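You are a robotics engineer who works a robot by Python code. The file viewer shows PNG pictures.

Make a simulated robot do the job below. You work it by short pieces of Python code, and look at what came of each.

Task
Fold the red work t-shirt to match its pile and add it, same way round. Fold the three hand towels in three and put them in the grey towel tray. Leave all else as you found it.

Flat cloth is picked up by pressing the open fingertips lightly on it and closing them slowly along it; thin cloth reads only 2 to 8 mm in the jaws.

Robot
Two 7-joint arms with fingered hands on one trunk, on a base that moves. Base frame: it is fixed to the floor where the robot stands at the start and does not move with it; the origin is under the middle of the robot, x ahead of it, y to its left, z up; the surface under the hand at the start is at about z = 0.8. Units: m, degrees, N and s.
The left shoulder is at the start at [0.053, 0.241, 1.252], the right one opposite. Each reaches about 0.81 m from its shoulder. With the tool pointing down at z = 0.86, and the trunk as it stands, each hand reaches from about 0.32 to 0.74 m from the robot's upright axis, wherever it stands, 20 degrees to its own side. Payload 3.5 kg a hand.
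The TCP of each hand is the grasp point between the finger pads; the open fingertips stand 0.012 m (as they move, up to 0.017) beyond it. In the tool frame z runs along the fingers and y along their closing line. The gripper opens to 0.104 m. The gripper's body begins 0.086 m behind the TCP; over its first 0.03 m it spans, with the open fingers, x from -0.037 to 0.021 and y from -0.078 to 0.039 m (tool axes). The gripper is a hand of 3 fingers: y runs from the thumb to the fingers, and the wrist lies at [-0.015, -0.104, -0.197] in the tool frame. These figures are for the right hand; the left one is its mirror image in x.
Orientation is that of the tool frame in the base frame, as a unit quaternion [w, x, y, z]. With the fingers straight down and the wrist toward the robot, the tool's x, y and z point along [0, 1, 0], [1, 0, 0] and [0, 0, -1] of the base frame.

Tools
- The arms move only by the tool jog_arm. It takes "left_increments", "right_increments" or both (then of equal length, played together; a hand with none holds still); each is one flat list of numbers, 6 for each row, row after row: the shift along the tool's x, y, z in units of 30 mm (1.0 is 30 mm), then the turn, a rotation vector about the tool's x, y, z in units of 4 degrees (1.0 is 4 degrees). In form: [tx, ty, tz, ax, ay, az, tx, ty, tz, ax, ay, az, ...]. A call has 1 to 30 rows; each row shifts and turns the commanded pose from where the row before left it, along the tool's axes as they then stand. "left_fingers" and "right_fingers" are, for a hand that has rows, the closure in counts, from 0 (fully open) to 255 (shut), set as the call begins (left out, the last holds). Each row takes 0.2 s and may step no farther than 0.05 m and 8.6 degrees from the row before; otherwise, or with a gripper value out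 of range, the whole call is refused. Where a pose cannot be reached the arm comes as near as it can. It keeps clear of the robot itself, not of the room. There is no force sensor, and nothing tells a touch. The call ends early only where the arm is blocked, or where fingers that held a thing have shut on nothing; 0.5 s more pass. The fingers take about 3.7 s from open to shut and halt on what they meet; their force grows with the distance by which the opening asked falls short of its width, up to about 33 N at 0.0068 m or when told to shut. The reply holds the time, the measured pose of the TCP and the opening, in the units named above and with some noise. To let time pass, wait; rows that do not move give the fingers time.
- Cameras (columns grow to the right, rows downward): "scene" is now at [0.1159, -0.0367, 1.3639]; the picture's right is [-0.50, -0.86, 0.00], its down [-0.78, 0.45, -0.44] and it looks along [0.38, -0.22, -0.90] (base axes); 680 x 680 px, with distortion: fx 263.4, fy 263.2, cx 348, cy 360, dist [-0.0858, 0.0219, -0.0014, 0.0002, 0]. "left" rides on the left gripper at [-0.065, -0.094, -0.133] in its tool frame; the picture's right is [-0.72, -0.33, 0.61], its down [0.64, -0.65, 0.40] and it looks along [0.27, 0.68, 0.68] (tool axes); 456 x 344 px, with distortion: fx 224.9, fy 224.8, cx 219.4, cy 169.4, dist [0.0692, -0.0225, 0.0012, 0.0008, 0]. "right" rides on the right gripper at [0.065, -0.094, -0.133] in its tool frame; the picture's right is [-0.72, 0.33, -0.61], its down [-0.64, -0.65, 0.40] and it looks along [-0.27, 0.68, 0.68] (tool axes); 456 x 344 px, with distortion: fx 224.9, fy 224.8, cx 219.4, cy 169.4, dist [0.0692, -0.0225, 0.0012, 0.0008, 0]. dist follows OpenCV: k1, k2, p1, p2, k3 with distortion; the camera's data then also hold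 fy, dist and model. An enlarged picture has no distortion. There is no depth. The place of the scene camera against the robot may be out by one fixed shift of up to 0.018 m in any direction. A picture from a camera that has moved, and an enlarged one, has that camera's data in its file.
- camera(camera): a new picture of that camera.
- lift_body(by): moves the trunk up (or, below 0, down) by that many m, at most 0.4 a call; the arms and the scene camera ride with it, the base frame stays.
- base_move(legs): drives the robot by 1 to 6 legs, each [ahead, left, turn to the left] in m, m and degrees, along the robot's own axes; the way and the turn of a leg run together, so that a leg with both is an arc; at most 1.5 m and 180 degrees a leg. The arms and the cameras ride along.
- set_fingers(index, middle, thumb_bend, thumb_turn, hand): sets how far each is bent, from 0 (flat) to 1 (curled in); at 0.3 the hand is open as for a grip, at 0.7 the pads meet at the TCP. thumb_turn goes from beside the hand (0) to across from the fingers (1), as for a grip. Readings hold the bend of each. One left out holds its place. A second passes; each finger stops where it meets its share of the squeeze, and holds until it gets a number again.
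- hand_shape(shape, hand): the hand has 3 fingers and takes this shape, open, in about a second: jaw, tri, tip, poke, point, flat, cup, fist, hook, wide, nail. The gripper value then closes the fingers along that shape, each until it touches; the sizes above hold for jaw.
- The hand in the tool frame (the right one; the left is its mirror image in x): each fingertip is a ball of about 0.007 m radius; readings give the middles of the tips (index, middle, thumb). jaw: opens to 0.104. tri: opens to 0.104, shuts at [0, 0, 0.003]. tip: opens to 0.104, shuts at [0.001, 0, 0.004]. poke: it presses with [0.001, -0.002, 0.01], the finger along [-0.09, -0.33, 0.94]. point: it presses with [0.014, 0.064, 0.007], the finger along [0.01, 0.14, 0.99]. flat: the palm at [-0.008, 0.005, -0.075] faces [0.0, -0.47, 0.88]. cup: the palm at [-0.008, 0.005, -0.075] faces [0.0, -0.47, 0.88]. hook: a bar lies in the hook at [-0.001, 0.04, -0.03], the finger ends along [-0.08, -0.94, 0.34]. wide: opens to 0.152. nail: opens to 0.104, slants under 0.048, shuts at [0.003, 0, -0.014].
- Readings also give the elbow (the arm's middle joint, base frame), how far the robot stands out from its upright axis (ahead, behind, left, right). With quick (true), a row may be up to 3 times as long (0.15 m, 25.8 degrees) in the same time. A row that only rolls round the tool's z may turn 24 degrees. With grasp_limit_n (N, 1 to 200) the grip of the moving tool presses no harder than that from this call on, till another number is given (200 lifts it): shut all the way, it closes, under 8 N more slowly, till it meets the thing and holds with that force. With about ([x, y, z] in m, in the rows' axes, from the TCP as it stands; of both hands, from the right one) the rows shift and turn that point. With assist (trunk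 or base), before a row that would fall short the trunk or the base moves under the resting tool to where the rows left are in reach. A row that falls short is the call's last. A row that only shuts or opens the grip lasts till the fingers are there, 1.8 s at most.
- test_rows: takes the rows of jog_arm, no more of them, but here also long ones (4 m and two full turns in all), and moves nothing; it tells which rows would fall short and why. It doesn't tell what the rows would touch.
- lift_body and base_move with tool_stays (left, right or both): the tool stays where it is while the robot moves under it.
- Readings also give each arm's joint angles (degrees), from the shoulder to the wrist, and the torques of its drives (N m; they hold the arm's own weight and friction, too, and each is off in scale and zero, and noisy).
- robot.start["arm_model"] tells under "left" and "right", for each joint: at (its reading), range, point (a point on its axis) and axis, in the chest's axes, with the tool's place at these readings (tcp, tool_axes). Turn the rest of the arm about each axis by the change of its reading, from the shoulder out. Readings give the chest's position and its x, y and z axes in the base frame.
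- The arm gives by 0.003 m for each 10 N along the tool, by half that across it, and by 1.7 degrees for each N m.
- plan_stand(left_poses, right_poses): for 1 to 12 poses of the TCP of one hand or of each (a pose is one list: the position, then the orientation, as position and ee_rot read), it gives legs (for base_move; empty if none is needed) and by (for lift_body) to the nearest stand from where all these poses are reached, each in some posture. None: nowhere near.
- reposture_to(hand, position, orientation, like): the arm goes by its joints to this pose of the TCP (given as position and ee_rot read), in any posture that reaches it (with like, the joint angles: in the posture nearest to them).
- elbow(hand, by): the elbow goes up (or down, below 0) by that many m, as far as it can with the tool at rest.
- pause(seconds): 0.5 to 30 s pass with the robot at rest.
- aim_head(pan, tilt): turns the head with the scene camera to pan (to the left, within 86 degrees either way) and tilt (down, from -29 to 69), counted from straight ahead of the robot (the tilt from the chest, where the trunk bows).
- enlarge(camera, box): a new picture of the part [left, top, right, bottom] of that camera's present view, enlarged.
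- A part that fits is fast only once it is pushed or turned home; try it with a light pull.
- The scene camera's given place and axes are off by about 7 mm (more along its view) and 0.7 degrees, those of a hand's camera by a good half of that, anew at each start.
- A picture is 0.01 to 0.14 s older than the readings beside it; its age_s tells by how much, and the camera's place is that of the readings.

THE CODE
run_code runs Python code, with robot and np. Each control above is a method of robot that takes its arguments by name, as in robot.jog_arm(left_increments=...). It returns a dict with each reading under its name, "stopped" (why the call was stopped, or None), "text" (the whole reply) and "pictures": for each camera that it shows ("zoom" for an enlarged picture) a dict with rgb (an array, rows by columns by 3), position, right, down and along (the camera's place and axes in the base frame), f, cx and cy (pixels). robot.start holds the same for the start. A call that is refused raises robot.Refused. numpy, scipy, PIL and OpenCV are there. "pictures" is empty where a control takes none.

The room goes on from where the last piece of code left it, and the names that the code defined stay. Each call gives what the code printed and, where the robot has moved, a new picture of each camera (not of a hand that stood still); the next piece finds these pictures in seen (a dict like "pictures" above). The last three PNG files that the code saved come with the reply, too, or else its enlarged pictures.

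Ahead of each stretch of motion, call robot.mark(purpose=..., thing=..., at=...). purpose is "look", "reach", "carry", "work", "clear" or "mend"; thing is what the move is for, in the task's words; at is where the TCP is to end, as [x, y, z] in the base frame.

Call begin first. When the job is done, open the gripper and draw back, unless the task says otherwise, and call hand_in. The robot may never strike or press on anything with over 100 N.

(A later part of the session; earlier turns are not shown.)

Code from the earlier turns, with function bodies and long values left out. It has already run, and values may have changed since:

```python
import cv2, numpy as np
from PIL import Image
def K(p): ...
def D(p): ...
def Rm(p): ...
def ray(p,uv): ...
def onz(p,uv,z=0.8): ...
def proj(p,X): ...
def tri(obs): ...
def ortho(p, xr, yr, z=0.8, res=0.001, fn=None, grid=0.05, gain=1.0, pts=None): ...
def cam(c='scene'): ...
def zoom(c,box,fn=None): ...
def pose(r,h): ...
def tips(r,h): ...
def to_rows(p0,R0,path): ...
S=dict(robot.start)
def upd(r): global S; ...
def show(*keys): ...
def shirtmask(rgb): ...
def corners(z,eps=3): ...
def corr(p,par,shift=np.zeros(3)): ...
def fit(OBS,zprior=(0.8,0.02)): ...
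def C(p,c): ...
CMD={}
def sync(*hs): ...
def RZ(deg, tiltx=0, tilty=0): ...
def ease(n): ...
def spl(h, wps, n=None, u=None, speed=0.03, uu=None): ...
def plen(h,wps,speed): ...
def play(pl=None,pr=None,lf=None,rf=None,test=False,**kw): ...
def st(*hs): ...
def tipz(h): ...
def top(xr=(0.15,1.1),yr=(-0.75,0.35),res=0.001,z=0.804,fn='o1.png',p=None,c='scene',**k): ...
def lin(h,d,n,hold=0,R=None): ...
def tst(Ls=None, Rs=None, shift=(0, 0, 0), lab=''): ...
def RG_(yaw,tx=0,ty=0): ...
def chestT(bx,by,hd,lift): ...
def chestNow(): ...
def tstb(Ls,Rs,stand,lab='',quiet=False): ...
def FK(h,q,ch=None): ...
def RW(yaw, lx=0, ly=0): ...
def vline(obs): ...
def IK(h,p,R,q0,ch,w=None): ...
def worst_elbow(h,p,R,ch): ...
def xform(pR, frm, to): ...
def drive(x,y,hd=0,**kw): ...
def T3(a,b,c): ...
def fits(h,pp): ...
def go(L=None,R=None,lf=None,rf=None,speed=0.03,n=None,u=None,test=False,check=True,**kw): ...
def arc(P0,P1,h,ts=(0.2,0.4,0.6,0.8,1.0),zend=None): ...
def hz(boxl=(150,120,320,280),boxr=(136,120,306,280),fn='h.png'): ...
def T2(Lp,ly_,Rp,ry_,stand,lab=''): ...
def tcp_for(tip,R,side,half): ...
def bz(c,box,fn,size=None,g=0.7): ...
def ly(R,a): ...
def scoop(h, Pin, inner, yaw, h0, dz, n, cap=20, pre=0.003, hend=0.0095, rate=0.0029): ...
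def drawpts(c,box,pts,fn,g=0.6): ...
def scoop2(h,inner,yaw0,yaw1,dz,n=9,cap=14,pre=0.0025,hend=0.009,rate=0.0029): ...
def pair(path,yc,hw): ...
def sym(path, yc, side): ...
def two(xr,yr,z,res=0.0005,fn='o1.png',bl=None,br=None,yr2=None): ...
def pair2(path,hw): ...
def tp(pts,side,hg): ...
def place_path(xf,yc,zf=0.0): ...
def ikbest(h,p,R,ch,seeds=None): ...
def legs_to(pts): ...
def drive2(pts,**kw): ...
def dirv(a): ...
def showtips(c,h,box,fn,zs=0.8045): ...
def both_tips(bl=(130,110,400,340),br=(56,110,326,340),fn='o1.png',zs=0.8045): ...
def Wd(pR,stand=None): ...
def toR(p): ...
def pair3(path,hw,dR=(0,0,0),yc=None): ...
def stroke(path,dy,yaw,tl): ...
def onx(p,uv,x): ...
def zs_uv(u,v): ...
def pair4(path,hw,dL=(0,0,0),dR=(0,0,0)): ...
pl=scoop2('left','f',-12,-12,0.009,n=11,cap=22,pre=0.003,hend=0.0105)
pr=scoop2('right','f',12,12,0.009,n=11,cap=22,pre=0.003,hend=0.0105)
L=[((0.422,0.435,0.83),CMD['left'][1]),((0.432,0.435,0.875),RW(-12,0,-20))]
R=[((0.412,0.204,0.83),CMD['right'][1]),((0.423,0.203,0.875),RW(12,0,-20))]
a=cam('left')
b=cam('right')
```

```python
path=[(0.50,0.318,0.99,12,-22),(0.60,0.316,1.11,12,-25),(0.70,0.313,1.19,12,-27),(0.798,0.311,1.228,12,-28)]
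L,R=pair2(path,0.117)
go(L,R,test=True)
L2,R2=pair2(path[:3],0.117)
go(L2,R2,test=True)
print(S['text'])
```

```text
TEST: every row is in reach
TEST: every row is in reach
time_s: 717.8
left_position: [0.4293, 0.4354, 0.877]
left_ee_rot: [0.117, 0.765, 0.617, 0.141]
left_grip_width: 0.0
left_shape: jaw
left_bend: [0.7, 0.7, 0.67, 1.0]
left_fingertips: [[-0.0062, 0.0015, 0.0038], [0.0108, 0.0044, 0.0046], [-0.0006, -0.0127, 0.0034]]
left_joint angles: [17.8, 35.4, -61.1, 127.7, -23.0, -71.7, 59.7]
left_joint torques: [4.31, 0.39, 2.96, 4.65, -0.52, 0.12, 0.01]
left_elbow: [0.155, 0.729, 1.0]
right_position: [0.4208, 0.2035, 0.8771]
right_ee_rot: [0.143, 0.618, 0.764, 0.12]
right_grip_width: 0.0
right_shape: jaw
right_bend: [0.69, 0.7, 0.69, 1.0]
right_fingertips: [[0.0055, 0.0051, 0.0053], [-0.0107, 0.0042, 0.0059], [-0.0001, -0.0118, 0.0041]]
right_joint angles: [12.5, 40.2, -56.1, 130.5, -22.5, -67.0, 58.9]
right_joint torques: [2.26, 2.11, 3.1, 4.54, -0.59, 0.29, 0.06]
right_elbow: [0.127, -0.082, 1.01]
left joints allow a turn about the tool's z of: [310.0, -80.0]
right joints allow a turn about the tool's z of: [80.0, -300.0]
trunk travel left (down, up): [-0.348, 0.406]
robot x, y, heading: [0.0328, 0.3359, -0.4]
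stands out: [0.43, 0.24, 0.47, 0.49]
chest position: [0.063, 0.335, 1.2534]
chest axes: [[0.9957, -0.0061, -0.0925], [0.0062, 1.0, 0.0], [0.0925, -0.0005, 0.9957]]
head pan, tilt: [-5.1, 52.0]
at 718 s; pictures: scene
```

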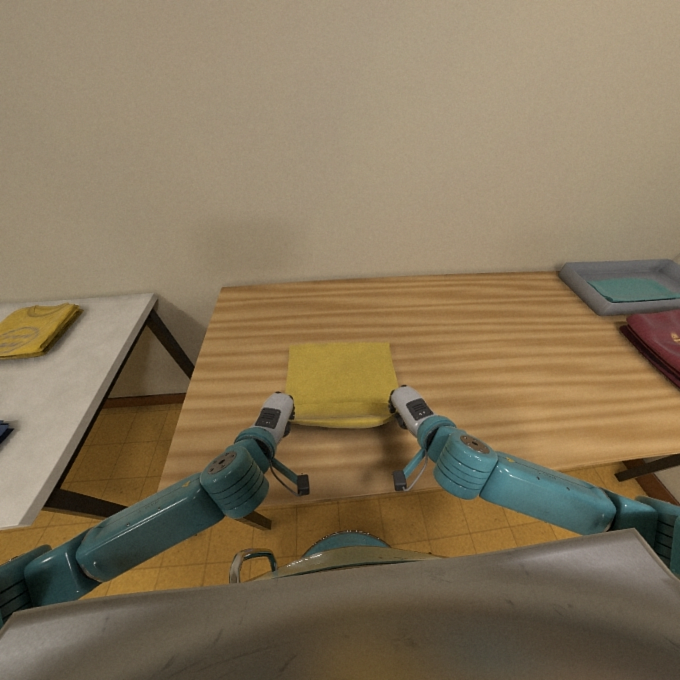

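```python
for z in (1.215,1.228,1.24):
    Lx,Rx=pair2([(0.798,0.311,z,12,-28)],0.117)
    tstb(Lx,Rx,(0.033,0.336,-0.4,-0.175),str(z))
yc=-0.816
tp_=[(0.80,1.228,-28),(0.787,1.19,-23),(0.768,1.155,-17),(0.761,1.128,-15),(0.785,1.11,-20),(0.82,1.085,-30),(0.865,1.035,-43),(0.912,0.985,-56),(0.903,0.962,-50),(0.87,0.937,-37),(0.83,0.907,-19),(0.80,0.885,-7)]
ch=chestT(0.035,-0.76,0,-0.175)
for x,z,ln in tp_:
    Lx,Rx=pair2([(x,yc,z,12,ln)],0.117)
    print(x,z,ln,tstb(Lx,Rx,(0.035,-0.76,0,-0.175),quiet=True),round(worst_elbow('right',Rx[0][0],Rx[0][1],ch)[0],3))
```

```text
1.215 every row is in reach
1.228 every row is in reach
1.24 every row is in reach
0.8 1.228 -28 True -1.078
0.787 1.19 -23 True -1.094
0.768 1.155 -17 True -1.107
0.761 1.128 -15 True -1.118
0.785 1.11 -20 True -1.12
0.82 1.085 -30 True -1.125
0.865 1.035 -43 True -1.118
0.912 0.985 -56 True -1.07
0.903 0.962 -50 True -1.078
0.87 0.937 -37 True -1.103
0.83 0.907 -19 True -1.106
0.8 0.885 -7 True -1.101
at 718 s; pictures: scene
```

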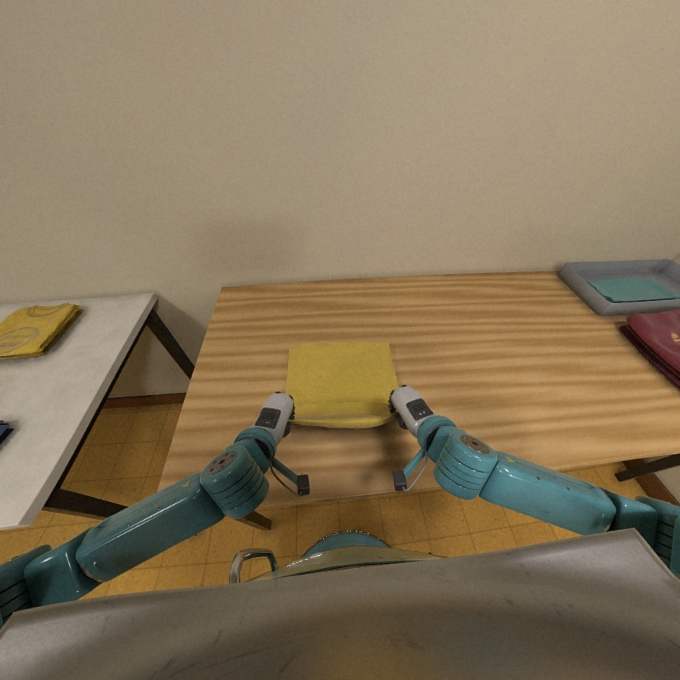

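```python
path=[(0.50,0.318,0.99,12,-22),(0.60,0.316,1.11,12,-25),(0.70,0.313,1.185,12,-27),(0.798,0.311,1.218,12,-28)]
L,R=pair2(path,0.117)
go(L,R,n=20)
st()
Image.fromarray(zoom('scene',[200,150,480,430])['rgb']).save('o1.png')
```

```text
TEST: every row is in reach
["left joints allow a turn about the tool's z of: [30.0, -50.0]", "right joints allow a turn about the tool's z of: [60.0, -30.0]"]
left pos [0.7962 0.4274 1.2194] err mm [-1.8 -0.6  1.4] rot err [ 0.3  0.1 -0. ] w 0.0 bend [0.7, 0.7, 0.67, 1.0]
   tips [[0.7998, 0.4209, 1.2173], [0.8042, 0.437, 1.2186], [0.7869, 0.4294, 1.2103]]
   q [85.9, 4.2, -39.4, 51.1, 21.6, -57.6, 17.8] tau [11.95, -0.08, 3.13, 4.04, -0.31, 0.61, 0.12]
right pos [0.797  0.1941 1.2187] err mm [-1.   0.1  0.7] rot err [0.3 0.1 0.1] w 0.0 bend [0.69, 0.7, 0.69, 1.0]
   tips [[0.8029, 0.2006, 1.216], [0.8059, 0.1829, 1.2157], [0.7889, 0.1916, 1.2095]]
   q [85.2, 9.6, -39.3, 53.4, 27.2, -56.7, 13.8] tau [13.99, 0.8, 3.75, 4.15, -0.32, 0.63, 0.03]
at 723 s; pictures: scene, right, left, o1.png
```

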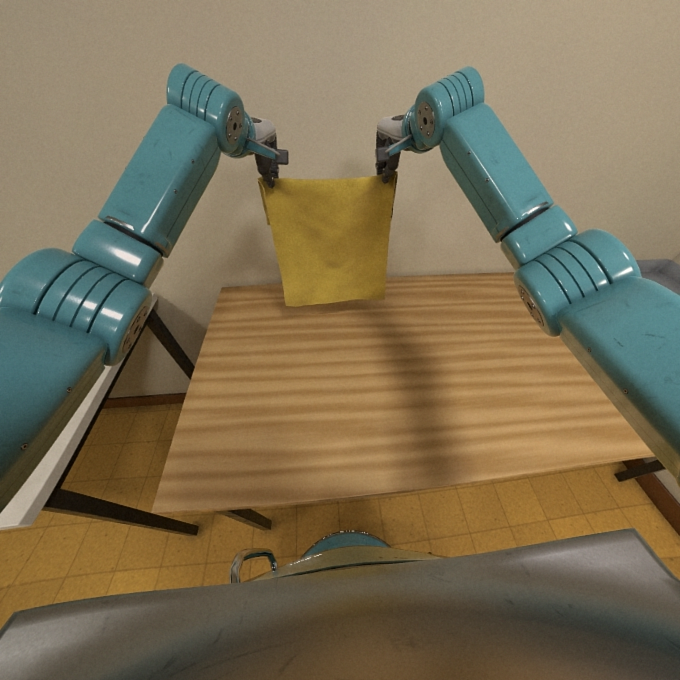

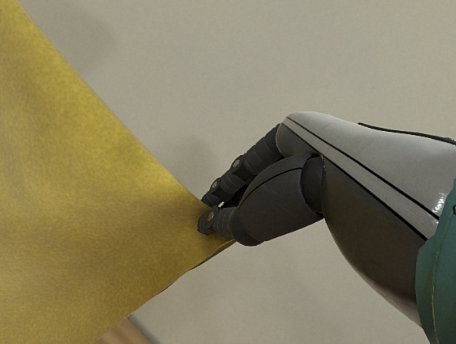

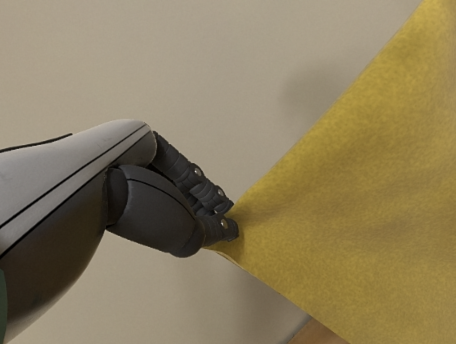

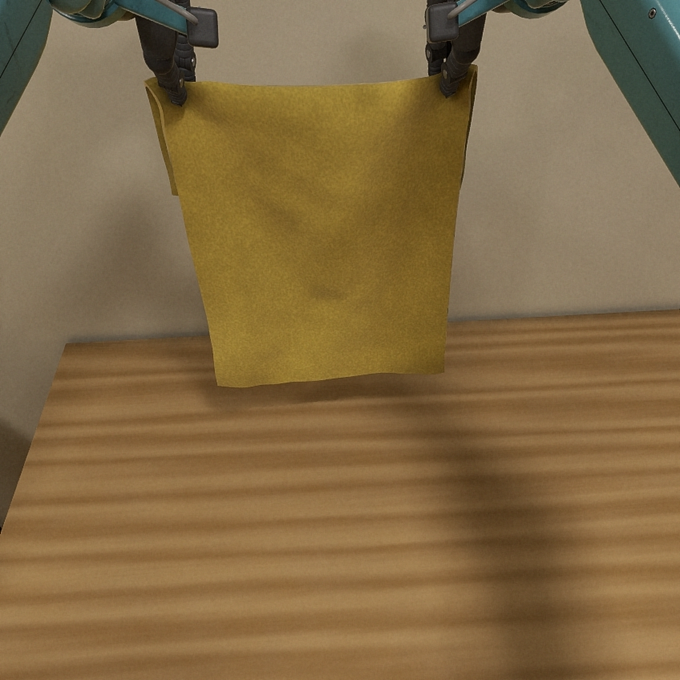

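```python
pz=C(zoom('scene',[200,150,480,430]),'scene')
Image.fromarray(pz['rgb']).save('o1.png')
for lab,uv in (('BL',(218,385)),('BR',(444,372)),('BM',(330,379)),('TL',(147,81)),('TR',(476,66)),('TM',(315,86)),('flapL',(173,194)),('flapR',(460,188))):
    print(lab,[np.round(onx(pz,uv,x),3) for x in (0.79,0.80,0.81)])
```

```text
BL [array([0.79 , 0.454, 0.891]), array([0.8  , 0.456, 0.883]), array([0.81 , 0.457, 0.875])]
BR [array([0.79 , 0.161, 0.889]), array([0.8  , 0.158, 0.881]), array([0.81 , 0.155, 0.872])]
BM [array([0.79 , 0.311, 0.889]), array([0.8  , 0.31 , 0.881]), array([0.81 , 0.31 , 0.873])]
TL [array([0.79 , 0.454, 1.217]), array([0.8  , 0.456, 1.214]), array([0.81 , 0.458, 1.212])]
TR [array([0.79 , 0.171, 1.221]), array([0.8  , 0.168, 1.218]), array([0.81 , 0.165, 1.216])]
TM [array([0.79 , 0.312, 1.21 ]), array([0.8  , 0.312, 1.207]), array([0.81 , 0.311, 1.204])]
flapL [array([0.79 , 0.455, 1.125]), array([0.8  , 0.457, 1.121]), array([0.81 , 0.458, 1.116])]
flapR [array([0.79 , 0.171, 1.119]), array([0.8  , 0.168, 1.115]), array([0.81 , 0.166, 1.111])]
at 725 s; pictures: o1.png
```

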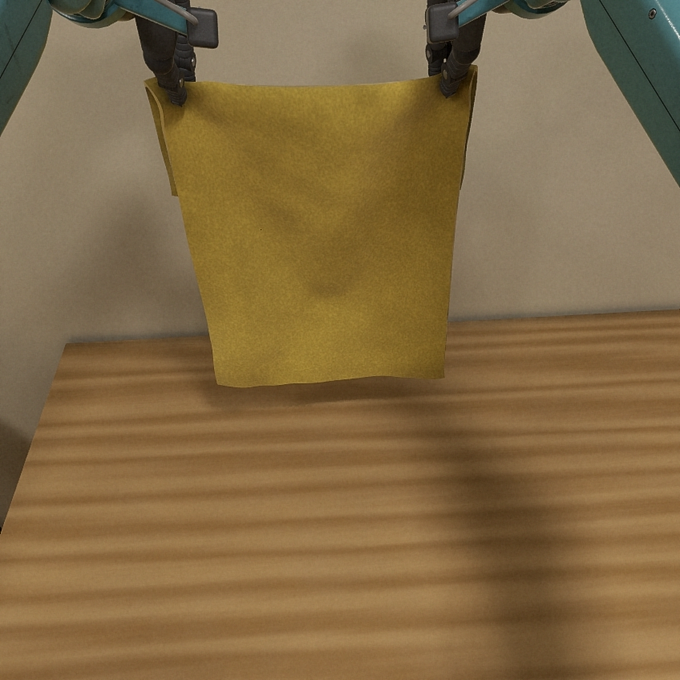

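```python
import time
from scipy.interpolate import PchipInterpolator as PC
def sim2d(path,Ll,Lf,zs,lg=0.014,mu=0.7,th=0.005,ds=0.0075,speed=0.12,dt=1.6e-4,rel=0.7,snap=8):
    nl=int(round(Ll/ds)); d=Ll/nl; nf=int(round(Lf/d)); N=nl+nf+1; k=nl
    P=np.array(path,float); s=np.r_[0,np.cumsum(np.hypot(*np.diff(P[:,:2],axis=0).T))]; T=s[-1]/speed; f=PC(s/speed,P)
    X=np.zeros((N,2)); X[:k+1,0]=P[0,0]-0.003; X[:k+1,1]=P[0,1]-d*np.arange(k,-1,-1); X[k+1:,0]=P[0,0]+0.003; X[k+1:,1]=P[0,1]-d*np.arange(1,nf+1); X[k,0]=P[0,0]
    V=np.zeros_like(X); m=d; EA=900.; B=9.81*lg**3; kc=m*2000**2; ns=int((0.3+T+0.2+rel)/dt); out=[]
    tt=np.clip(np.arange(ns+1)*dt-0.3,0,T); H=f(tt); I,J=np.meshgrid(np.arange(N),np.arange(N-1),indexing='ij'); far=(J-I>1)|(I-J>2)
    shots=set(np.linspace(0.3/dt,(0.5+T)/dt-1,snap).astype(int))
    for it in range(ns):
        held=it*dt<0.5+T
        E=X[1:]-X[:-1]; l=np.hypot(E[:,0],E[:,1]); U=E/l[:,None]; F=np.zeros_like(X); F[:,1]=-9.81*m
        dv=((V[1:]-V[:-1])*U).sum(1); t_=(EA*(l/d-1)+3*dv)[:,None]*U; F[:-1]+=t_; F[1:]-=t_
        a=np.arctan2(U[:-1,0]*U[1:,1]-U[:-1,1]*U[1:,0],(U[:-1]*U[1:]).sum(1)); M=B*a/d
        if held: M[k-1]=0
        Nn=np.c_[-U[:,1],U[:,0]]/l[:,None]; g=np.zeros(N-1); g[1:]-=M; g[:-1]+=M; G=g[:,None]*Nn; F[1:]+=G; F[:-1]-=G
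        if it%40==0:
            mid=(X[1:]+X[:-1])/2; D=np.hypot(X[:,None,0]-mid[None,:,0],X[:,None,1]-mid[None,:,1]); pi,pj=np.nonzero((D<d*0.75+th+0.002)&far)
        if len(pi):
            u=np.clip(((X[pi]-X[pj])*U[pj]).sum(1)/l[pj],0,1); R_=X[pi]-X[pj]-E[pj]*u[:,None]; r=np.hypot(R_[:,0],R_[:,1])+1e-9; c=r<th
            if c.any():
                i,j,u,n=pi[c],pj[c],u[c][:,None],R_[c]/r[c][:,None]; vr=V[i]-V[j]*(1-u)-V[j+1]*u; vn=(vr*n).sum(1); fn=np.maximum(0,0.25*kc*(th-r[c])-2*vn)
                vt=vr-vn[:,None]*n; sp=np.hypot(vt[:,0],vt[:,1])+1e-9; ft=np.minimum(mu*fn,0.2*m*sp/dt); Fc=fn[:,None]*n-(ft/sp)[:,None]*vt
                np.add.at(F,i,Fc); np.add.at(F,j,-Fc*(1-u)); np.add.at(F,j+1,-Fc*u)
        V+=dt*(F/m-6*V)
        gz=X[:,1]+V[:,1]*dt<zs+th/2
        if gz.any():
            dvn=(zs+th/2-X[gz,1])/dt-V[gz,1]; V[gz,1]+=dvn; V[gz,0]-=np.clip(V[gz,0],-mu*dvn,mu*dvn)
        if held: V[k]=(H[it+1,:2]-X[k])/dt
        X+=V*dt
        if it in shots: out.append(X.copy())
    out.append(X.copy()); return out,k
def draw(outs,fn,xr=(0.72,0.98),zr=(0.81,1.10),sc=1500):
    import cv2
    ims=[]
    for out,k in outs:
        im=np.full((int((zr[1]-zr[0])*sc),int((xr[1]-xr[0])*sc),3),255,np.uint8)
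        for x in np.arange(0.75,0.98,0.05): cv2.line(im,(int((x-xr[0])*sc),0),(int((x-xr[0])*sc),2000),(220,220,220)); cv2.putText(im,'%.2f'%x,(int((x-xr[0])*sc),12),0,0.4,(0,0,0))
        for i,X in enumerate(out):
            col=(255,0,0) if i==len(out)-1 else (0,0,255) if i==len(out)-2 else (150,200-10*i,150)
            cv2.polylines(im,[np.c_[(X[:,0]-xr[0])*sc,(zr[1]-X[:,1])*sc].astype(np.int32)],False,col,2 if i==len(out)-1 else 1,cv2.LINE_AA)
        ims.append(im)
    Image.fromarray(np.hstack(ims)).save(fn)
def rep(o):
    X=o[0][-1]; dx=np.diff(X[:,0]); tr=[i+1 for i in range(len(dx)-1) if dx[i]*dx[i+1]<0]
    print('tail',round(X[0,0],3),'turns',[(i,round(X[i,0],3)) for i in tr],'end',round(X[-1,0],3),'top',round(X[:,1].max(),3),'N',len(X))
gp=[(0.787,1.16),(0.768,1.128),(0.761,1.103),(0.785,1.088),(0.82,1.062),(0.865,1.015),(0.905,0.968),(0.899,0.946),(0.868,0.922),(0.83,0.892),(0.80,0.870),(0.792,0.872)]
t0=time.time(); og=sim2d(gp,0.28,0.14,0.822); print(time.time()-t0); rep(og); draw([og],'o1.png')
```

```text
3.745600700378418
tail 0.748 turns [(20, np.float64(0.894)), (36, np.float64(0.775))] end 0.908 top 0.843 N 56
at 725 s; pictures: o1.png
```

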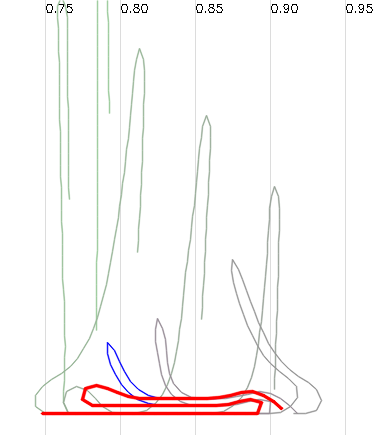

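```python
lay=[(0.772,1.175),(0.776,1.166),(0.795,1.153),(0.828,1.127),(0.872,1.08)]
cands={'A':lay+[(0.91,1.03),(0.912,1.0),(0.895,0.965),(0.865,0.928),(0.83,0.897),(0.805,0.88)],
'B':lay+[(0.915,1.025),(0.922,0.995),(0.905,0.958),(0.872,0.923),(0.835,0.893),(0.808,0.878)],
'C':lay+[(0.915,1.025),(0.922,0.995),(0.915,0.955),(0.885,0.92),(0.845,0.89),(0.815,0.875)],
'D':lay+[(0.915,1.025),(0.908,1.0),(0.895,0.975),(0.898,0.95),(0.87,0.917),(0.835,0.89),(0.808,0.878)]}
outs=[]
for k_,p_ in cands.items():
    o=sim2d(p_,0.333,0.114,0.837,speed=0.10); outs.append(o); print(k_,end=' '); rep(o)
draw(outs,'o1.png',zr=(0.825,1.08))
```

```text
A tail 0.753 turns [(24, np.float64(0.933)), (44, np.float64(0.795))] end 0.907 top 0.858 N 60
B tail 0.753 turns [(25, np.float64(0.934)), (44, np.float64(0.799))] end 0.911 top 0.857 N 60
C tail 0.753 turns [(25, np.float64(0.94)), (44, np.float64(0.808))] end 0.919 top 0.858 N 60
D tail 0.753 turns [(25, np.float64(0.934)), (44, np.float64(0.8))] end 0.911 top 0.857 N 60
at 725 s; pictures: o1.png
```

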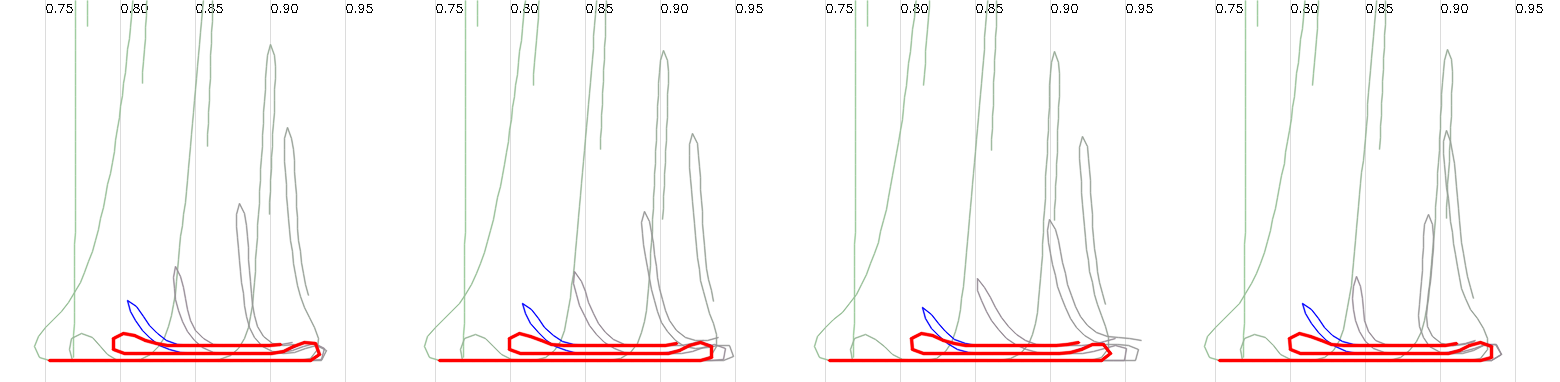

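```python
lay=[(0.764,1.178),(0.776,1.170),(0.797,1.160),(0.83,1.135),(0.872,1.088)]
cands={'A':lay+[(0.905,1.045),(0.906,1.015),(0.893,0.975),(0.865,0.932),(0.83,0.898),(0.80,0.88)],
'B':lay+[(0.90,1.05),(0.897,1.02),(0.885,0.985),(0.885,0.955),(0.86,0.922),(0.828,0.893),(0.80,0.878)],
'C':lay+[(0.90,1.05),(0.902,1.02),(0.90,0.98),(0.89,0.945),(0.862,0.915),(0.83,0.889),(0.803,0.875)],
'D':lay+[(0.895,1.055),(0.885,1.025),(0.875,0.995),(0.89,0.968),(0.888,0.945),(0.862,0.917),(0.83,0.89),(0.802,0.876)]}
outs=[]
for k_,p_ in cands.items():
    o=sim2d(p_,0.333,0.114,0.837,speed=0.10,snap=12); outs.append(o); print(k_,end=' '); rep(o)
draw(outs,'o1.png',zr=(0.825,1.08))
```

```text
A tail 0.762 turns [(23, np.float64(0.935)), (44, np.float64(0.791))] end 0.903 top 0.857 N 60
B tail 0.762 turns [(23, np.float64(0.934)), (43, np.float64(0.79))] end 0.903 top 0.858 N 60
C tail 0.762 turns [(24, np.float64(0.939)), (44, np.float64(0.797))] end 0.908 top 0.857 N 60
D tail 0.762 turns [(23, np.float64(0.932)), (43, np.float64(0.786))] end 0.904 top 0.856 N 60
at 725 s; pictures: o1.png
```

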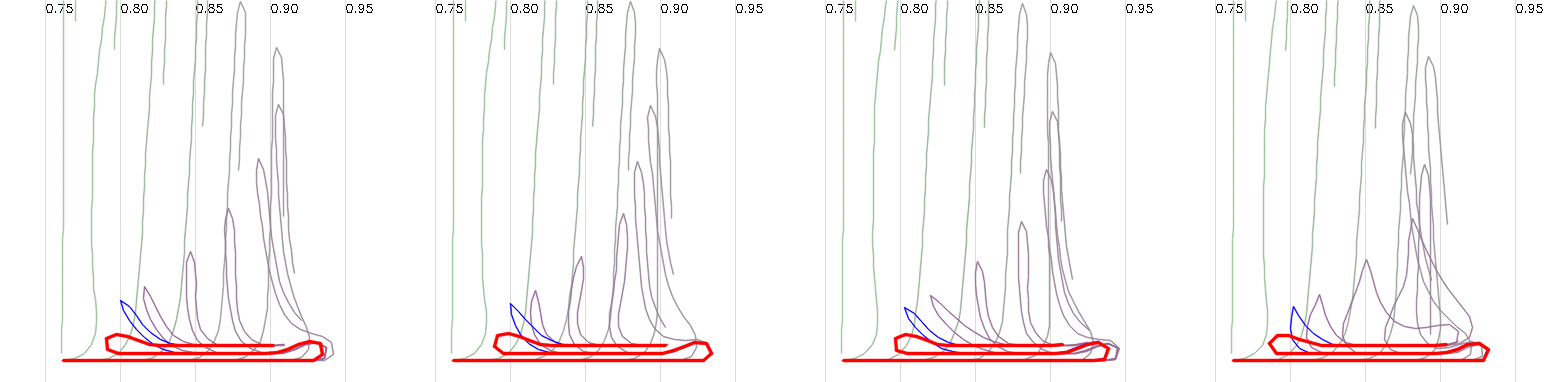

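```python
lay=[(0.772,1.178),(0.784,1.170),(0.805,1.160),(0.838,1.135),(0.872,1.096)]
PB=lay+[(0.888,1.068),(0.885,1.04),(0.868,1.005),(0.868,0.975),(0.868,0.95),(0.848,0.922),(0.82,0.895),(0.795,0.878)]
PA=lay+[(0.888,1.068),(0.888,1.035),(0.88,0.995),(0.87,0.955),(0.848,0.922),(0.82,0.895),(0.795,0.878)]
outs=[]
for nm,p_,lg,mu in (('A',PA,0.014,0.7),('B',PB,0.014,0.7),('A',PA,0.011,0.7),('A',PA,0.018,0.7)):
    o=sim2d(p_,0.333,0.114,0.837,speed=0.10,snap=12,lg=lg,mu=mu); outs.append(o); print(nm,lg,end=' '); rep(o)
draw(outs,'o1.png',zr=(0.825,1.08))
for lg in (0.011,0.018):
    o=sim2d(gp,0.28,0.14,0.822,lg=lg); print('green',lg,end=' '); rep(o)
```

```text
A 0.014 tail 0.77 turns [(22, np.float64(0.933)), (43, np.float64(0.779))] end 0.895 top 0.857 N 60
B 0.014 tail 0.77 turns [(20, np.float64(0.921)), (43, np.float64(0.759))] end 0.877 top 0.856 N 60
A 0.011 tail 0.766 turns [(22, np.float64(0.927)), (43, np.float64(0.77))] end 0.886 top 0.854 N 60
A 0.018 tail 0.77 turns [(22, np.float64(0.935)), (43, np.float64(0.786))] end 0.897 top 0.86 N 60
green 0.011 tail 0.765 turns [(1, np.float64(0.759)), (20, np.float64(0.897)), (36, np.float64(0.777))] end 0.908 top 0.841 N 56
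green 0.018 tail 0.75 turns [(19, np.float64(0.893)), (36, np.float64(0.775))] end 0.907 top 0.846 N 56
at 725 s; pictures: o1.png
```

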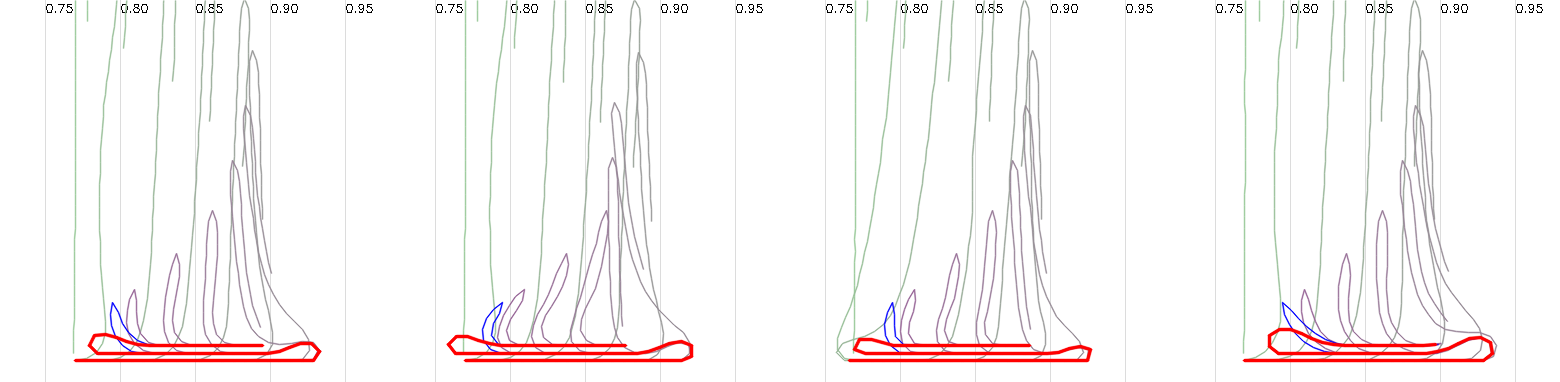

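```python
e=lay+[(0.888,1.068),(0.884,1.04),(0.868,1.008)]
cands={'E':e+[(0.875,0.985),(0.893,0.965),(0.885,0.943),(0.858,0.917),(0.828,0.893),(0.802,0.878)],
'F':e+[(0.882,0.988),(0.905,0.968),(0.897,0.943),(0.87,0.917),(0.84,0.893),(0.812,0.878)],
'G':e+[(0.875,0.985),(0.895,0.965),(0.892,0.943),(0.868,0.917),(0.838,0.893),(0.81,0.875)]}
outs=[]
for nm,p_ in cands.items():
  for lg in (0.012,0.017):
    o=sim2d(p_,0.333,0.114,0.837,speed=0.10,snap=16,lg=lg); outs.append(o); print(nm,lg,end=' '); rep(o)
draw(outs,'o1.png',xr=(0.74,0.96),zr=(0.825,1.05))
```

```text
E 0.012 tail 0.765 turns [(20, np.float64(0.917)), (41, np.float64(0.766))] end 0.899 top 0.855 N 60
E 0.017 tail 0.77 turns [(23, np.float64(0.939)), (44, np.float64(0.793))] end 0.904 top 0.86 N 60
F 0.012 tail 0.765 turns [(20, np.float64(0.917)), (40, np.float64(0.773))] end 0.913 top 0.855 N 60
F 0.017 tail 0.77 turns [(24, np.float64(0.945)), (44, np.float64(0.804))] end 0.915 top 0.86 N 60
G 0.012 tail 0.765 turns [(20, np.float64(0.917)), (41, np.float64(0.771))] end 0.906 top 0.856 N 60
G 0.017 tail 0.77 turns [(23, np.float64(0.941)), (43, np.float64(0.797))] end 0.912 top 0.86 N 60
at 725 s; pictures: o1.png
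```

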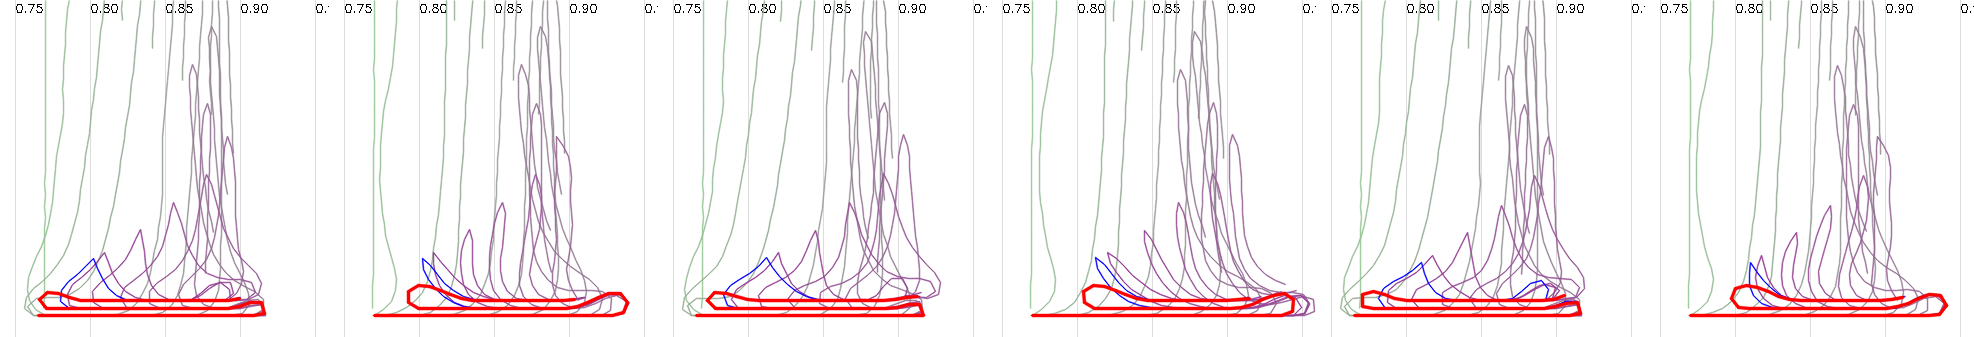

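```python
import os
print(os.cpu_count())
e2=lay[:4]+[(0.868,1.102),(0.882,1.075),(0.874,1.047),(0.852,1.018),(0.845,0.998)]
cands={'H':e2+[(0.862,0.982),(0.888,0.966),(0.883,0.943),(0.857,0.917),(0.828,0.893),(0.802,0.878)]}
outs=[]
for nm,p_ in cands.items():
  for lg,mu in ((0.012,0.7),(0.015,0.7),(0.018,0.7),(0.015,1.1),(0.015,0.45)):
    o=sim2d(p_,0.333,0.114,0.837,speed=0.10,snap=16,lg=lg,mu=mu); outs.append(o); print(nm,lg,mu,end=' '); rep(o)
draw(outs,'o1.png',xr=(0.74,0.96),zr=(0.825,1.05))
```

```text
2
H 0.012 0.7 tail 0.766 turns [(18, np.float64(0.902)), (29, np.float64(0.824)), (34, np.float64(0.858)), (44, np.float64(0.796)), (57, np.float64(0.889))] end 0.878 top 0.863 N 60
H 0.015 0.7 tail 0.764 turns [(19, np.float64(0.907)), (40, np.float64(0.756))] end 0.894 top 0.858 N 60
H 0.018 0.7 tail 0.77 turns [(22, np.float64(0.933)), (43, np.float64(0.784))] end 0.899 top 0.861 N 60
H 0.015 1.1 tail 0.764 turns [(19, np.float64(0.907)), (40, np.float64(0.755))] end 0.891 top 0.858 N 60
H 0.015 0.45 tail 0.763 turns [(20, np.float64(0.907)), (41, np.float64(0.754))] end 0.887 top 0.858 N 60
at 725 s; pictures: o1.png
```

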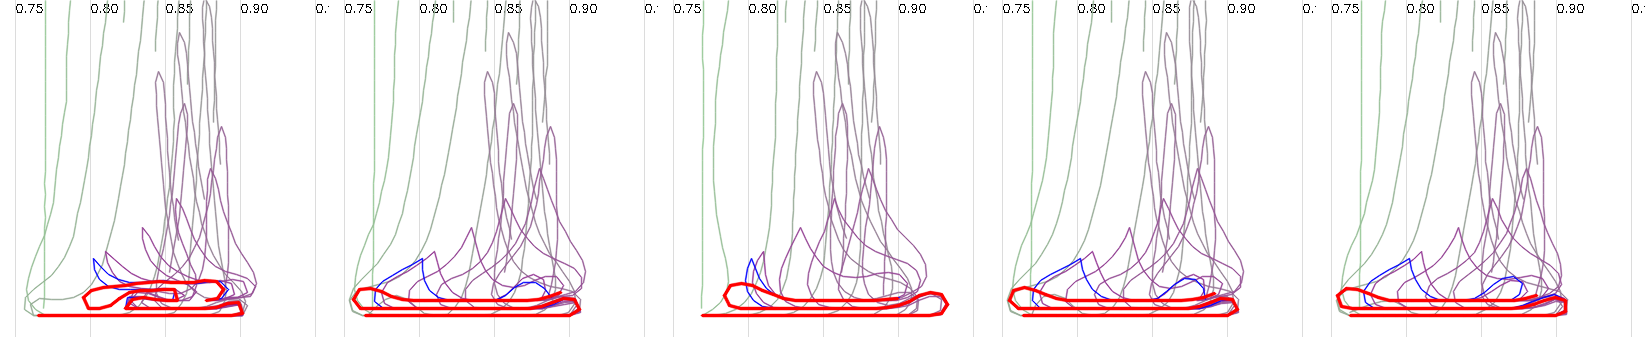

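```python
lay=[(0.768,1.176),(0.782,1.169),(0.805,1.162),(0.83,1.148),(0.855,1.125),(0.878,1.095)]
PE=lay+[(0.888,1.068),(0.884,1.04),(0.87,1.008),(0.874,0.985),(0.886,0.965),(0.88,0.943),(0.855,0.917),(0.826,0.893),(0.80,0.878)]
outs=[]
for lg,zs in ((0.011,0.837),(0.014,0.837),(0.018,0.837),(0.014,0.830),(0.014,0.844)):
    o=sim2d(PE,0.333,0.114,zs,speed=0.10,snap=16,lg=lg); outs.append(o); print(lg,zs,end=' '); rep(o)
draw(outs,'o1.png',xr=(0.74,0.96),zr=(0.825,1.05))
```

```text
0.011 0.837 tail 0.767 turns [(20, np.float64(0.917)), (41, np.float64(0.762))] end 0.895 top 0.854 N 60
0.014 0.837 tail 0.766 turns [(22, np.float64(0.926)), (42, np.float64(0.778))] end 0.901 top 0.857 N 60
0.018 0.837 tail 0.766 turns [(23, np.float64(0.937)), (44, np.float64(0.793))] end 0.903 top 0.86 N 60
0.014 0.83 tail 0.769 turns [(22, np.float64(0.931)), (43, np.float64(0.78))] end 0.899 top 0.85 N 60
0.014 0.844 tail 0.762 turns [(22, np.float64(0.924)), (42, np.float64(0.775))] end 0.897 top 0.864 N 60
at 725 s; pictures: o1.png
```

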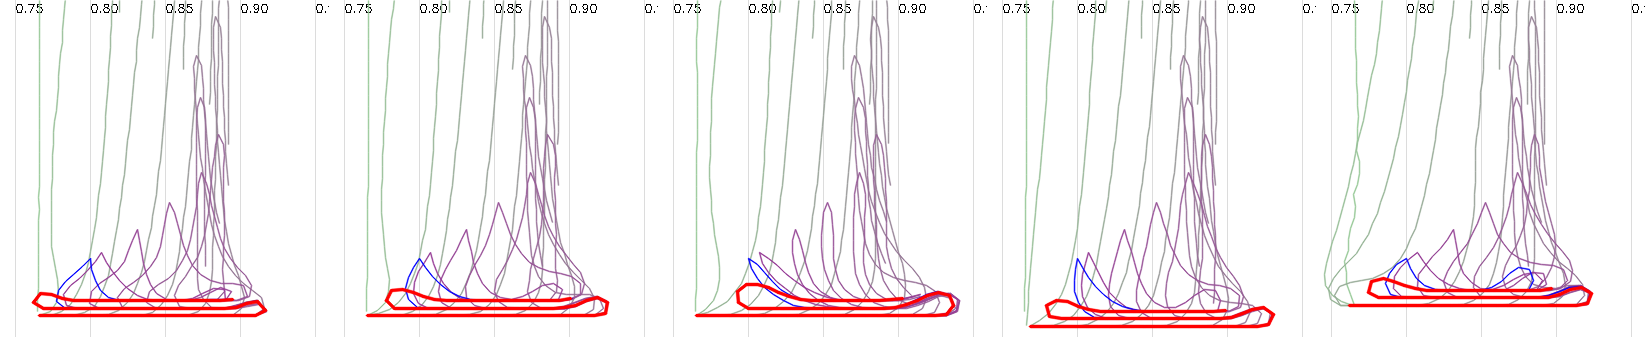

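```python
robot.mark(purpose='carry',thing='yellow hand towel',at=[0.80,-0.79,1.218])
r=upd(robot.lift_body(by=-0.175,tool_stays='both')); print(r['stopped']); sync(); st(); print(S['chest position'],S['stands out'],S['right_elbow'])
print(legs_to([(0.04,-0.785,0)]))
```

```text
None
left pos [0.7962 0.4273 1.2196] err mm [0. 0. 0.] rot err [0. 0. 0.] w 0.0 bend [0.7, 0.7, 0.67, 1.0]
   tips [[0.7998, 0.4208, 1.2175], [0.8042, 0.4369, 1.2188], [0.7873, 0.4285, 1.2114]]
   q [115.6, 2.1, -36.4, 47.3, 28.7, -74.2, 14.0] tau [11.3, 0.54, 2.73, 3.16, -0.23, 0.64, 0.12]
right pos [0.7971 0.1944 1.219 ] err mm [0. 0. 0.] rot err [0. 0. 0.] w 0.0 bend [0.69, 0.7, 0.69, 1.0]
   tips [[0.803, 0.2009, 1.2163], [0.806, 0.1832, 1.216], [0.7898, 0.192, 1.2096]]
   q [114.5, 7.3, -35.9, 49.9, 32.7, -74.2, 10.5] tau [12.77, 0.8, 2.95, 3.32, -0.3, 0.78, 0.03]
[0.1199, 0.3347, 1.08] [0.8, 0.24, 0.31, 0.34] [0.43, 0.07, 1.15]
[[0.011112649873824832, -1.1208703146461951, 0.4]]
at 729 s; pictures: scene
```

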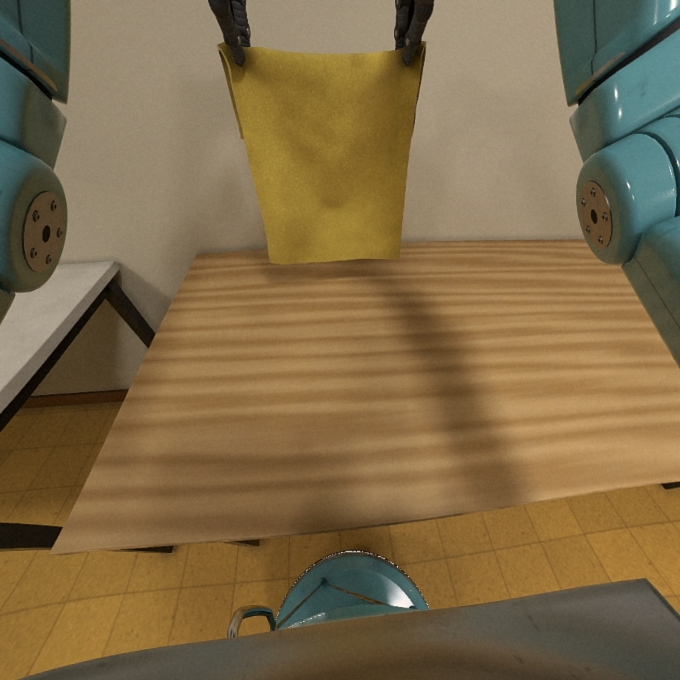

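```python
drive2([(0.04,-0.785,0)]); print(S['stopped']); st(); print(S['chest position'],S['stands out'],S['right_elbow'])
pz=C(zoom('scene',[150,20,560,430]),'scene'); Image.fromarray(pz['rgb']).save('o1.png')
```

```text
stand [0.0479, -0.818, 1.1]
None
left pos [ 0.8111 -0.7105  1.219 ] err mm [0. 0. 0.] rot err [0. 0. 0.] w 0.0 bend [0.69, 0.7, 0.67, 1.0]
   tips [[0.8148, -0.7169, 1.2169], [0.8189, -0.7007, 1.2181], [0.8021, -0.7095, 1.2108]]
   q [115.5, 2.1, -36.4, 47.3, 28.7, -74.2, 14.0] tau [11.32, 0.07, 2.71, 3.15, -0.18, 0.64, 0.07]
right pos [ 0.8171 -0.9434  1.2185] err mm [0. 0. 0.] rot err [0. 0. 0.] w 0.0 bend [0.69, 0.7, 0.69, 1.0]
   tips [[0.8229, -0.9368, 1.2158], [0.8262, -0.9544, 1.2155], [0.8099, -0.9459, 1.2091]]
   q [114.4, 7.3, -35.9, 50.0, 32.8, -74.2, 10.5] tau [13.3, 0.67, 2.92, 3.19, -0.36, 0.73, -0.02]
[0.1368, -0.8184, 1.08] [0.8, 0.24, 0.31, 0.34] [0.453, -1.076, 1.15]
at 736 s; pictures: scene, right, left, o1.png
```

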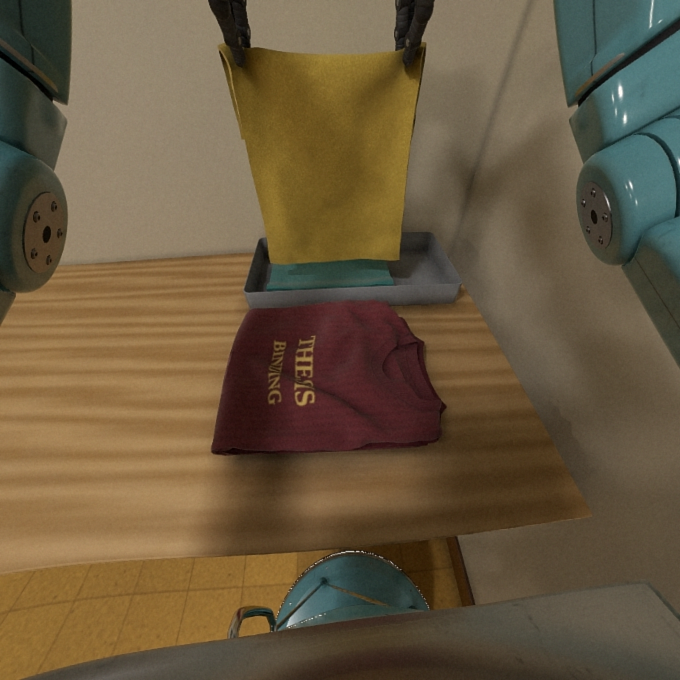

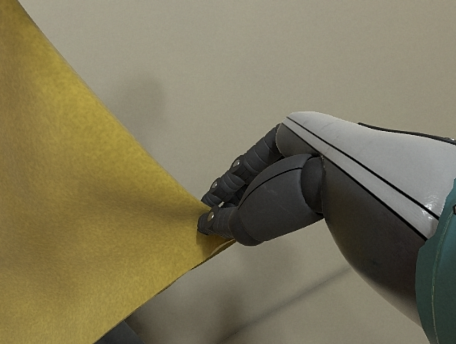

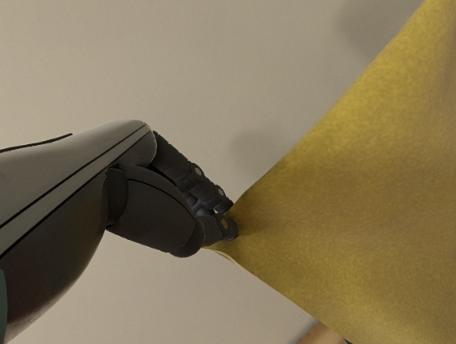

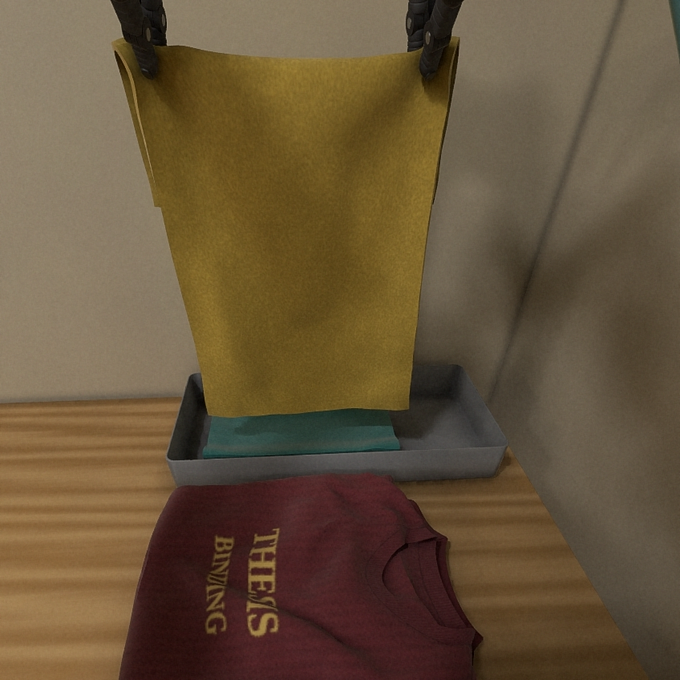

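```python
ch=chestNow()
PY=[(0.778,1.178,-22),(0.792,1.170,-24),(0.815,1.163,-29),(0.84,1.149,-35),(0.862,1.128,-41),(0.881,1.10,-46),(0.889,1.073,-48),(0.885,1.045,-47),(0.876,1.016,-45),(0.879,0.995,-46),(0.885,0.976,-47),(0.877,0.953,-43),(0.855,0.923,-31),(0.826,0.896,-17),(0.80,0.880,-7)]
for stand in ((0.048,-0.818,1.1),(0.045,-0.77,1.1)):
  c_=chestT(*stand,-0.175)
  print(stand,[round(worst_elbow('right',pair2([(x,yc,z,12,ln)],0.117)[1][0][0],RW(12,0,ln),c_)[0],3) for x,z,ln in PY])
pz=C(zoom('scene',[225,205,475,330]),'scene'); Image.fromarray(pz['rgb']).save('o1.png'); print(pz['rgb'].shape)
```

```text
(0.048, -0.818, 1.1) [np.float64(-1.14), np.float64(-1.139), np.float64(-1.138), np.float64(-1.138), np.float64(-1.138), np.float64(-1.135), np.float64(-1.134), np.float64(-1.139), np.float64(-1.146), np.float64(-1.144), np.float64(-1.138), np.float64(-1.141), np.float64(-1.144), np.float64(-1.141), np.float64(-1.138)]
(0.045, -0.77, 1.1) [np.float64(-1.122), np.float64(-1.12), np.float64(-1.119), np.float64(-1.119), np.float64(-1.12), np.float64(-1.117), np.float64(-1.115), np.float64(-1.12), np.float64(-1.127), np.float64(-1.125), np.float64(-1.119), np.float64(-1.122), np.float64(-1.125), np.float64(-1.122), np.float64(-1.119)]
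(680, 680, 3)
at 737 s; pictures: o1.png
```

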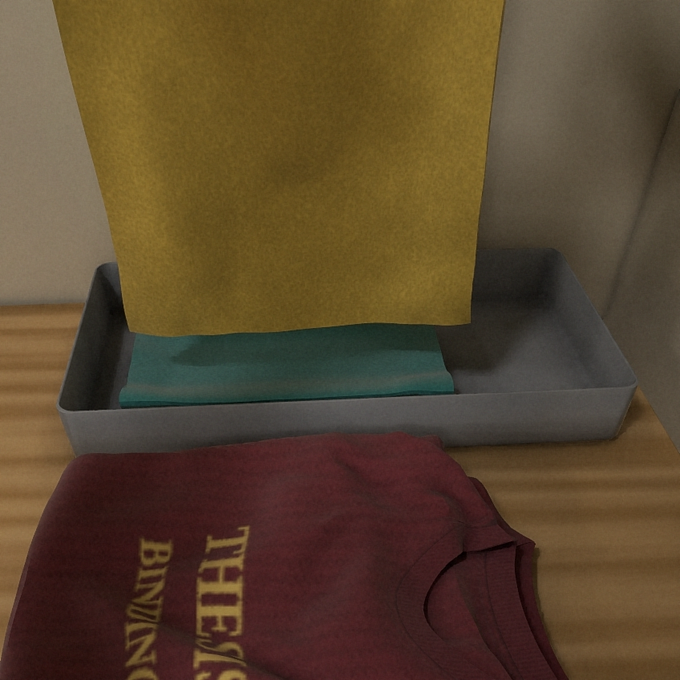

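```python
for lab,uv,z in (('gL',(120,394),0.838),('gR',(453,380),0.838),('gLb',(121,402),0.83),('gRb',(454,391),0.83),('rimL',(62,408),0.858),('rimR',(632,386),0.858)):
    print(lab,np.round(onz(pz,uv,z),3))
for lab,uv in (('hemL',(130,330)),('hemR',(471,323)),('hemM',(300,329))):
    print(lab,[np.round(onx(pz,uv,x),3) for x in (0.80,0.81,0.82)])
PY2=[]
for x,z,ln in PY:
    l=ln-5
    while worst_elbow('right',(x,yc-0.117,z),RW(12,0,l),ch)[0]<-1.131: l+=1
    l=max(l,ln)
    Lx,Rx=pair2([(x,yc,z,12,l)],0.117)
    ok=tstb(Lx,Rx,(0.048,-0.818,1.1,-0.175),quiet=True)
    Lx,Rx=pair2([(x,yc,z,12,l+3)],0.117)
    ok2=tstb(Lx,Rx,(0.048,-0.818,1.1,-0.175),quiet=True)
    PY2.append((x,z,l)); print(x,z,ln,l,ok,ok2)
```

```text
gL [[ 0.794 -0.666  0.838]]
gR [[ 0.792 -0.967  0.838]]
gLb [[ 0.793 -0.666  0.83 ]]
gRb [[ 0.787 -0.968  0.83 ]]
rimL [[ 0.749 -0.629  0.858]]
rimR [[ 0.743 -1.111  0.858]]
hemL [array([ 0.8  , -0.688,  0.895]), array([ 0.81 , -0.685,  0.89 ]), array([ 0.82 , -0.683,  0.884])]
hemR [array([ 0.8  , -0.977,  0.889]), array([ 0.81 , -0.98 ,  0.883]), array([ 0.82 , -0.983,  0.877])]
hemM [array([ 0.8 , -0.83,  0.89]), array([ 0.81 , -0.83 ,  0.884]), array([ 0.82 , -0.83 ,  0.878])]
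0.778 1.178 -22 -18 True True
0.792 1.17 -24 -20 True True
0.815 1.163 -29 -26 True True
0.84 1.149 -35 -31 True True
0.862 1.128 -41 -36 True True
0.881 1.1 -46 -42 True True
0.889 1.073 -48 -44 True True
0.885 1.045 -47 -39 True True
0.876 1.016 -45 -33 True True
0.879 0.995 -46 -34 True True
0.885 0.976 -47 -38 True True
0.877 0.953 -43 -33 True True
0.855 0.923 -31 -23 True True
0.826 0.896 -17 -12 True True
0.8 0.88 -7 -3 True True
at 737 s; pictures: scene
```

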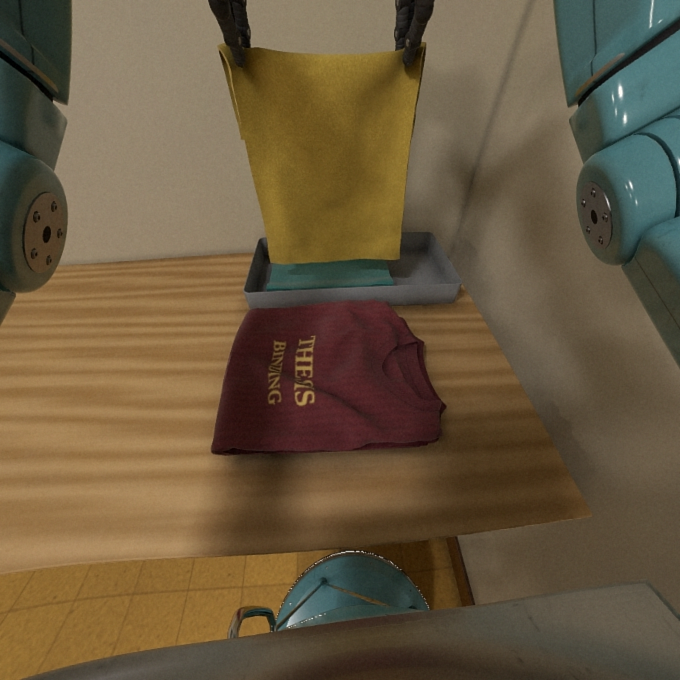

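```python
yc=-0.812
P1=[(0.79,1.20,-21),(0.776,1.184,-17),(0.792,1.174,-20),(0.816,1.165,-26),(0.842,1.15,-31),(0.864,1.129,-36),(0.881,1.103,-41)]
L,R=pair2([(x,yc,z,12,l) for x,z,l in P1],0.117)
print([round(worst_elbow('right',w[0],w[1],ch)[0],3) for w in R])
robot.mark(purpose='work',thing='yellow hand towel',at=[0.80,-0.812,0.888])
go(L,R,n=16)
st(); print(S['stands out'],S['right_elbow'])
pz=C(zoom('scene',[210,100,470,330]),'scene'); Image.fromarray(pz['rgb']).save('o1.png')
```

```text
[np.float64(-1.114), np.float64(-1.12), np.float64(-1.122), np.float64(-1.126), np.float64(-1.123), np.float64(-1.123), np.float64(-1.125)]
TEST: every row is in reach
["left joints allow a turn about the tool's z of: [40.0, -60.0]", "right joints allow a turn about the tool's z of: [60.0, -40.0]"]
left pos [ 0.8811 -0.6956  1.1031] err mm [ 0.1 -0.6  0.1] rot err [0.1 0.4 0.1] w 0.0 bend [0.69, 0.7, 0.67, 1.0]
   tips [[0.8849, -0.7032, 1.101], [0.8895, -0.685, 1.1035], [0.8743, -0.6944, 1.0931]]
   q [95.0, 7.0, -37.9, 55.8, 17.2, -49.0, 17.4] tau [12.54, -0.17, 3.19, 3.79, -0.29, 0.59, 0.09]
right pos [ 0.8812 -0.9297  1.1029] err mm [ 0.2 -0.7 -0.1] rot err [ 0.1 -0.   0.3] w 0.0 bend [0.69, 0.69, 0.69, 1.0]
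   tips [[0.8876, -0.9233, 1.1016], [0.8906, -0.94, 1.1015], [0.8762, -0.932, 1.0921]]
   q [94.6, 9.1, -39.7, 58.6, 16.3, -50.7, 21.2] tau [14.61, 0.1, 3.91, 3.22, -0.33, 0.71, -0.02]
[0.86, 0.24, 0.33, 0.34] [0.46, -1.084, 1.045]
at 741 s; pictures: scene, right, left, o1.png
```

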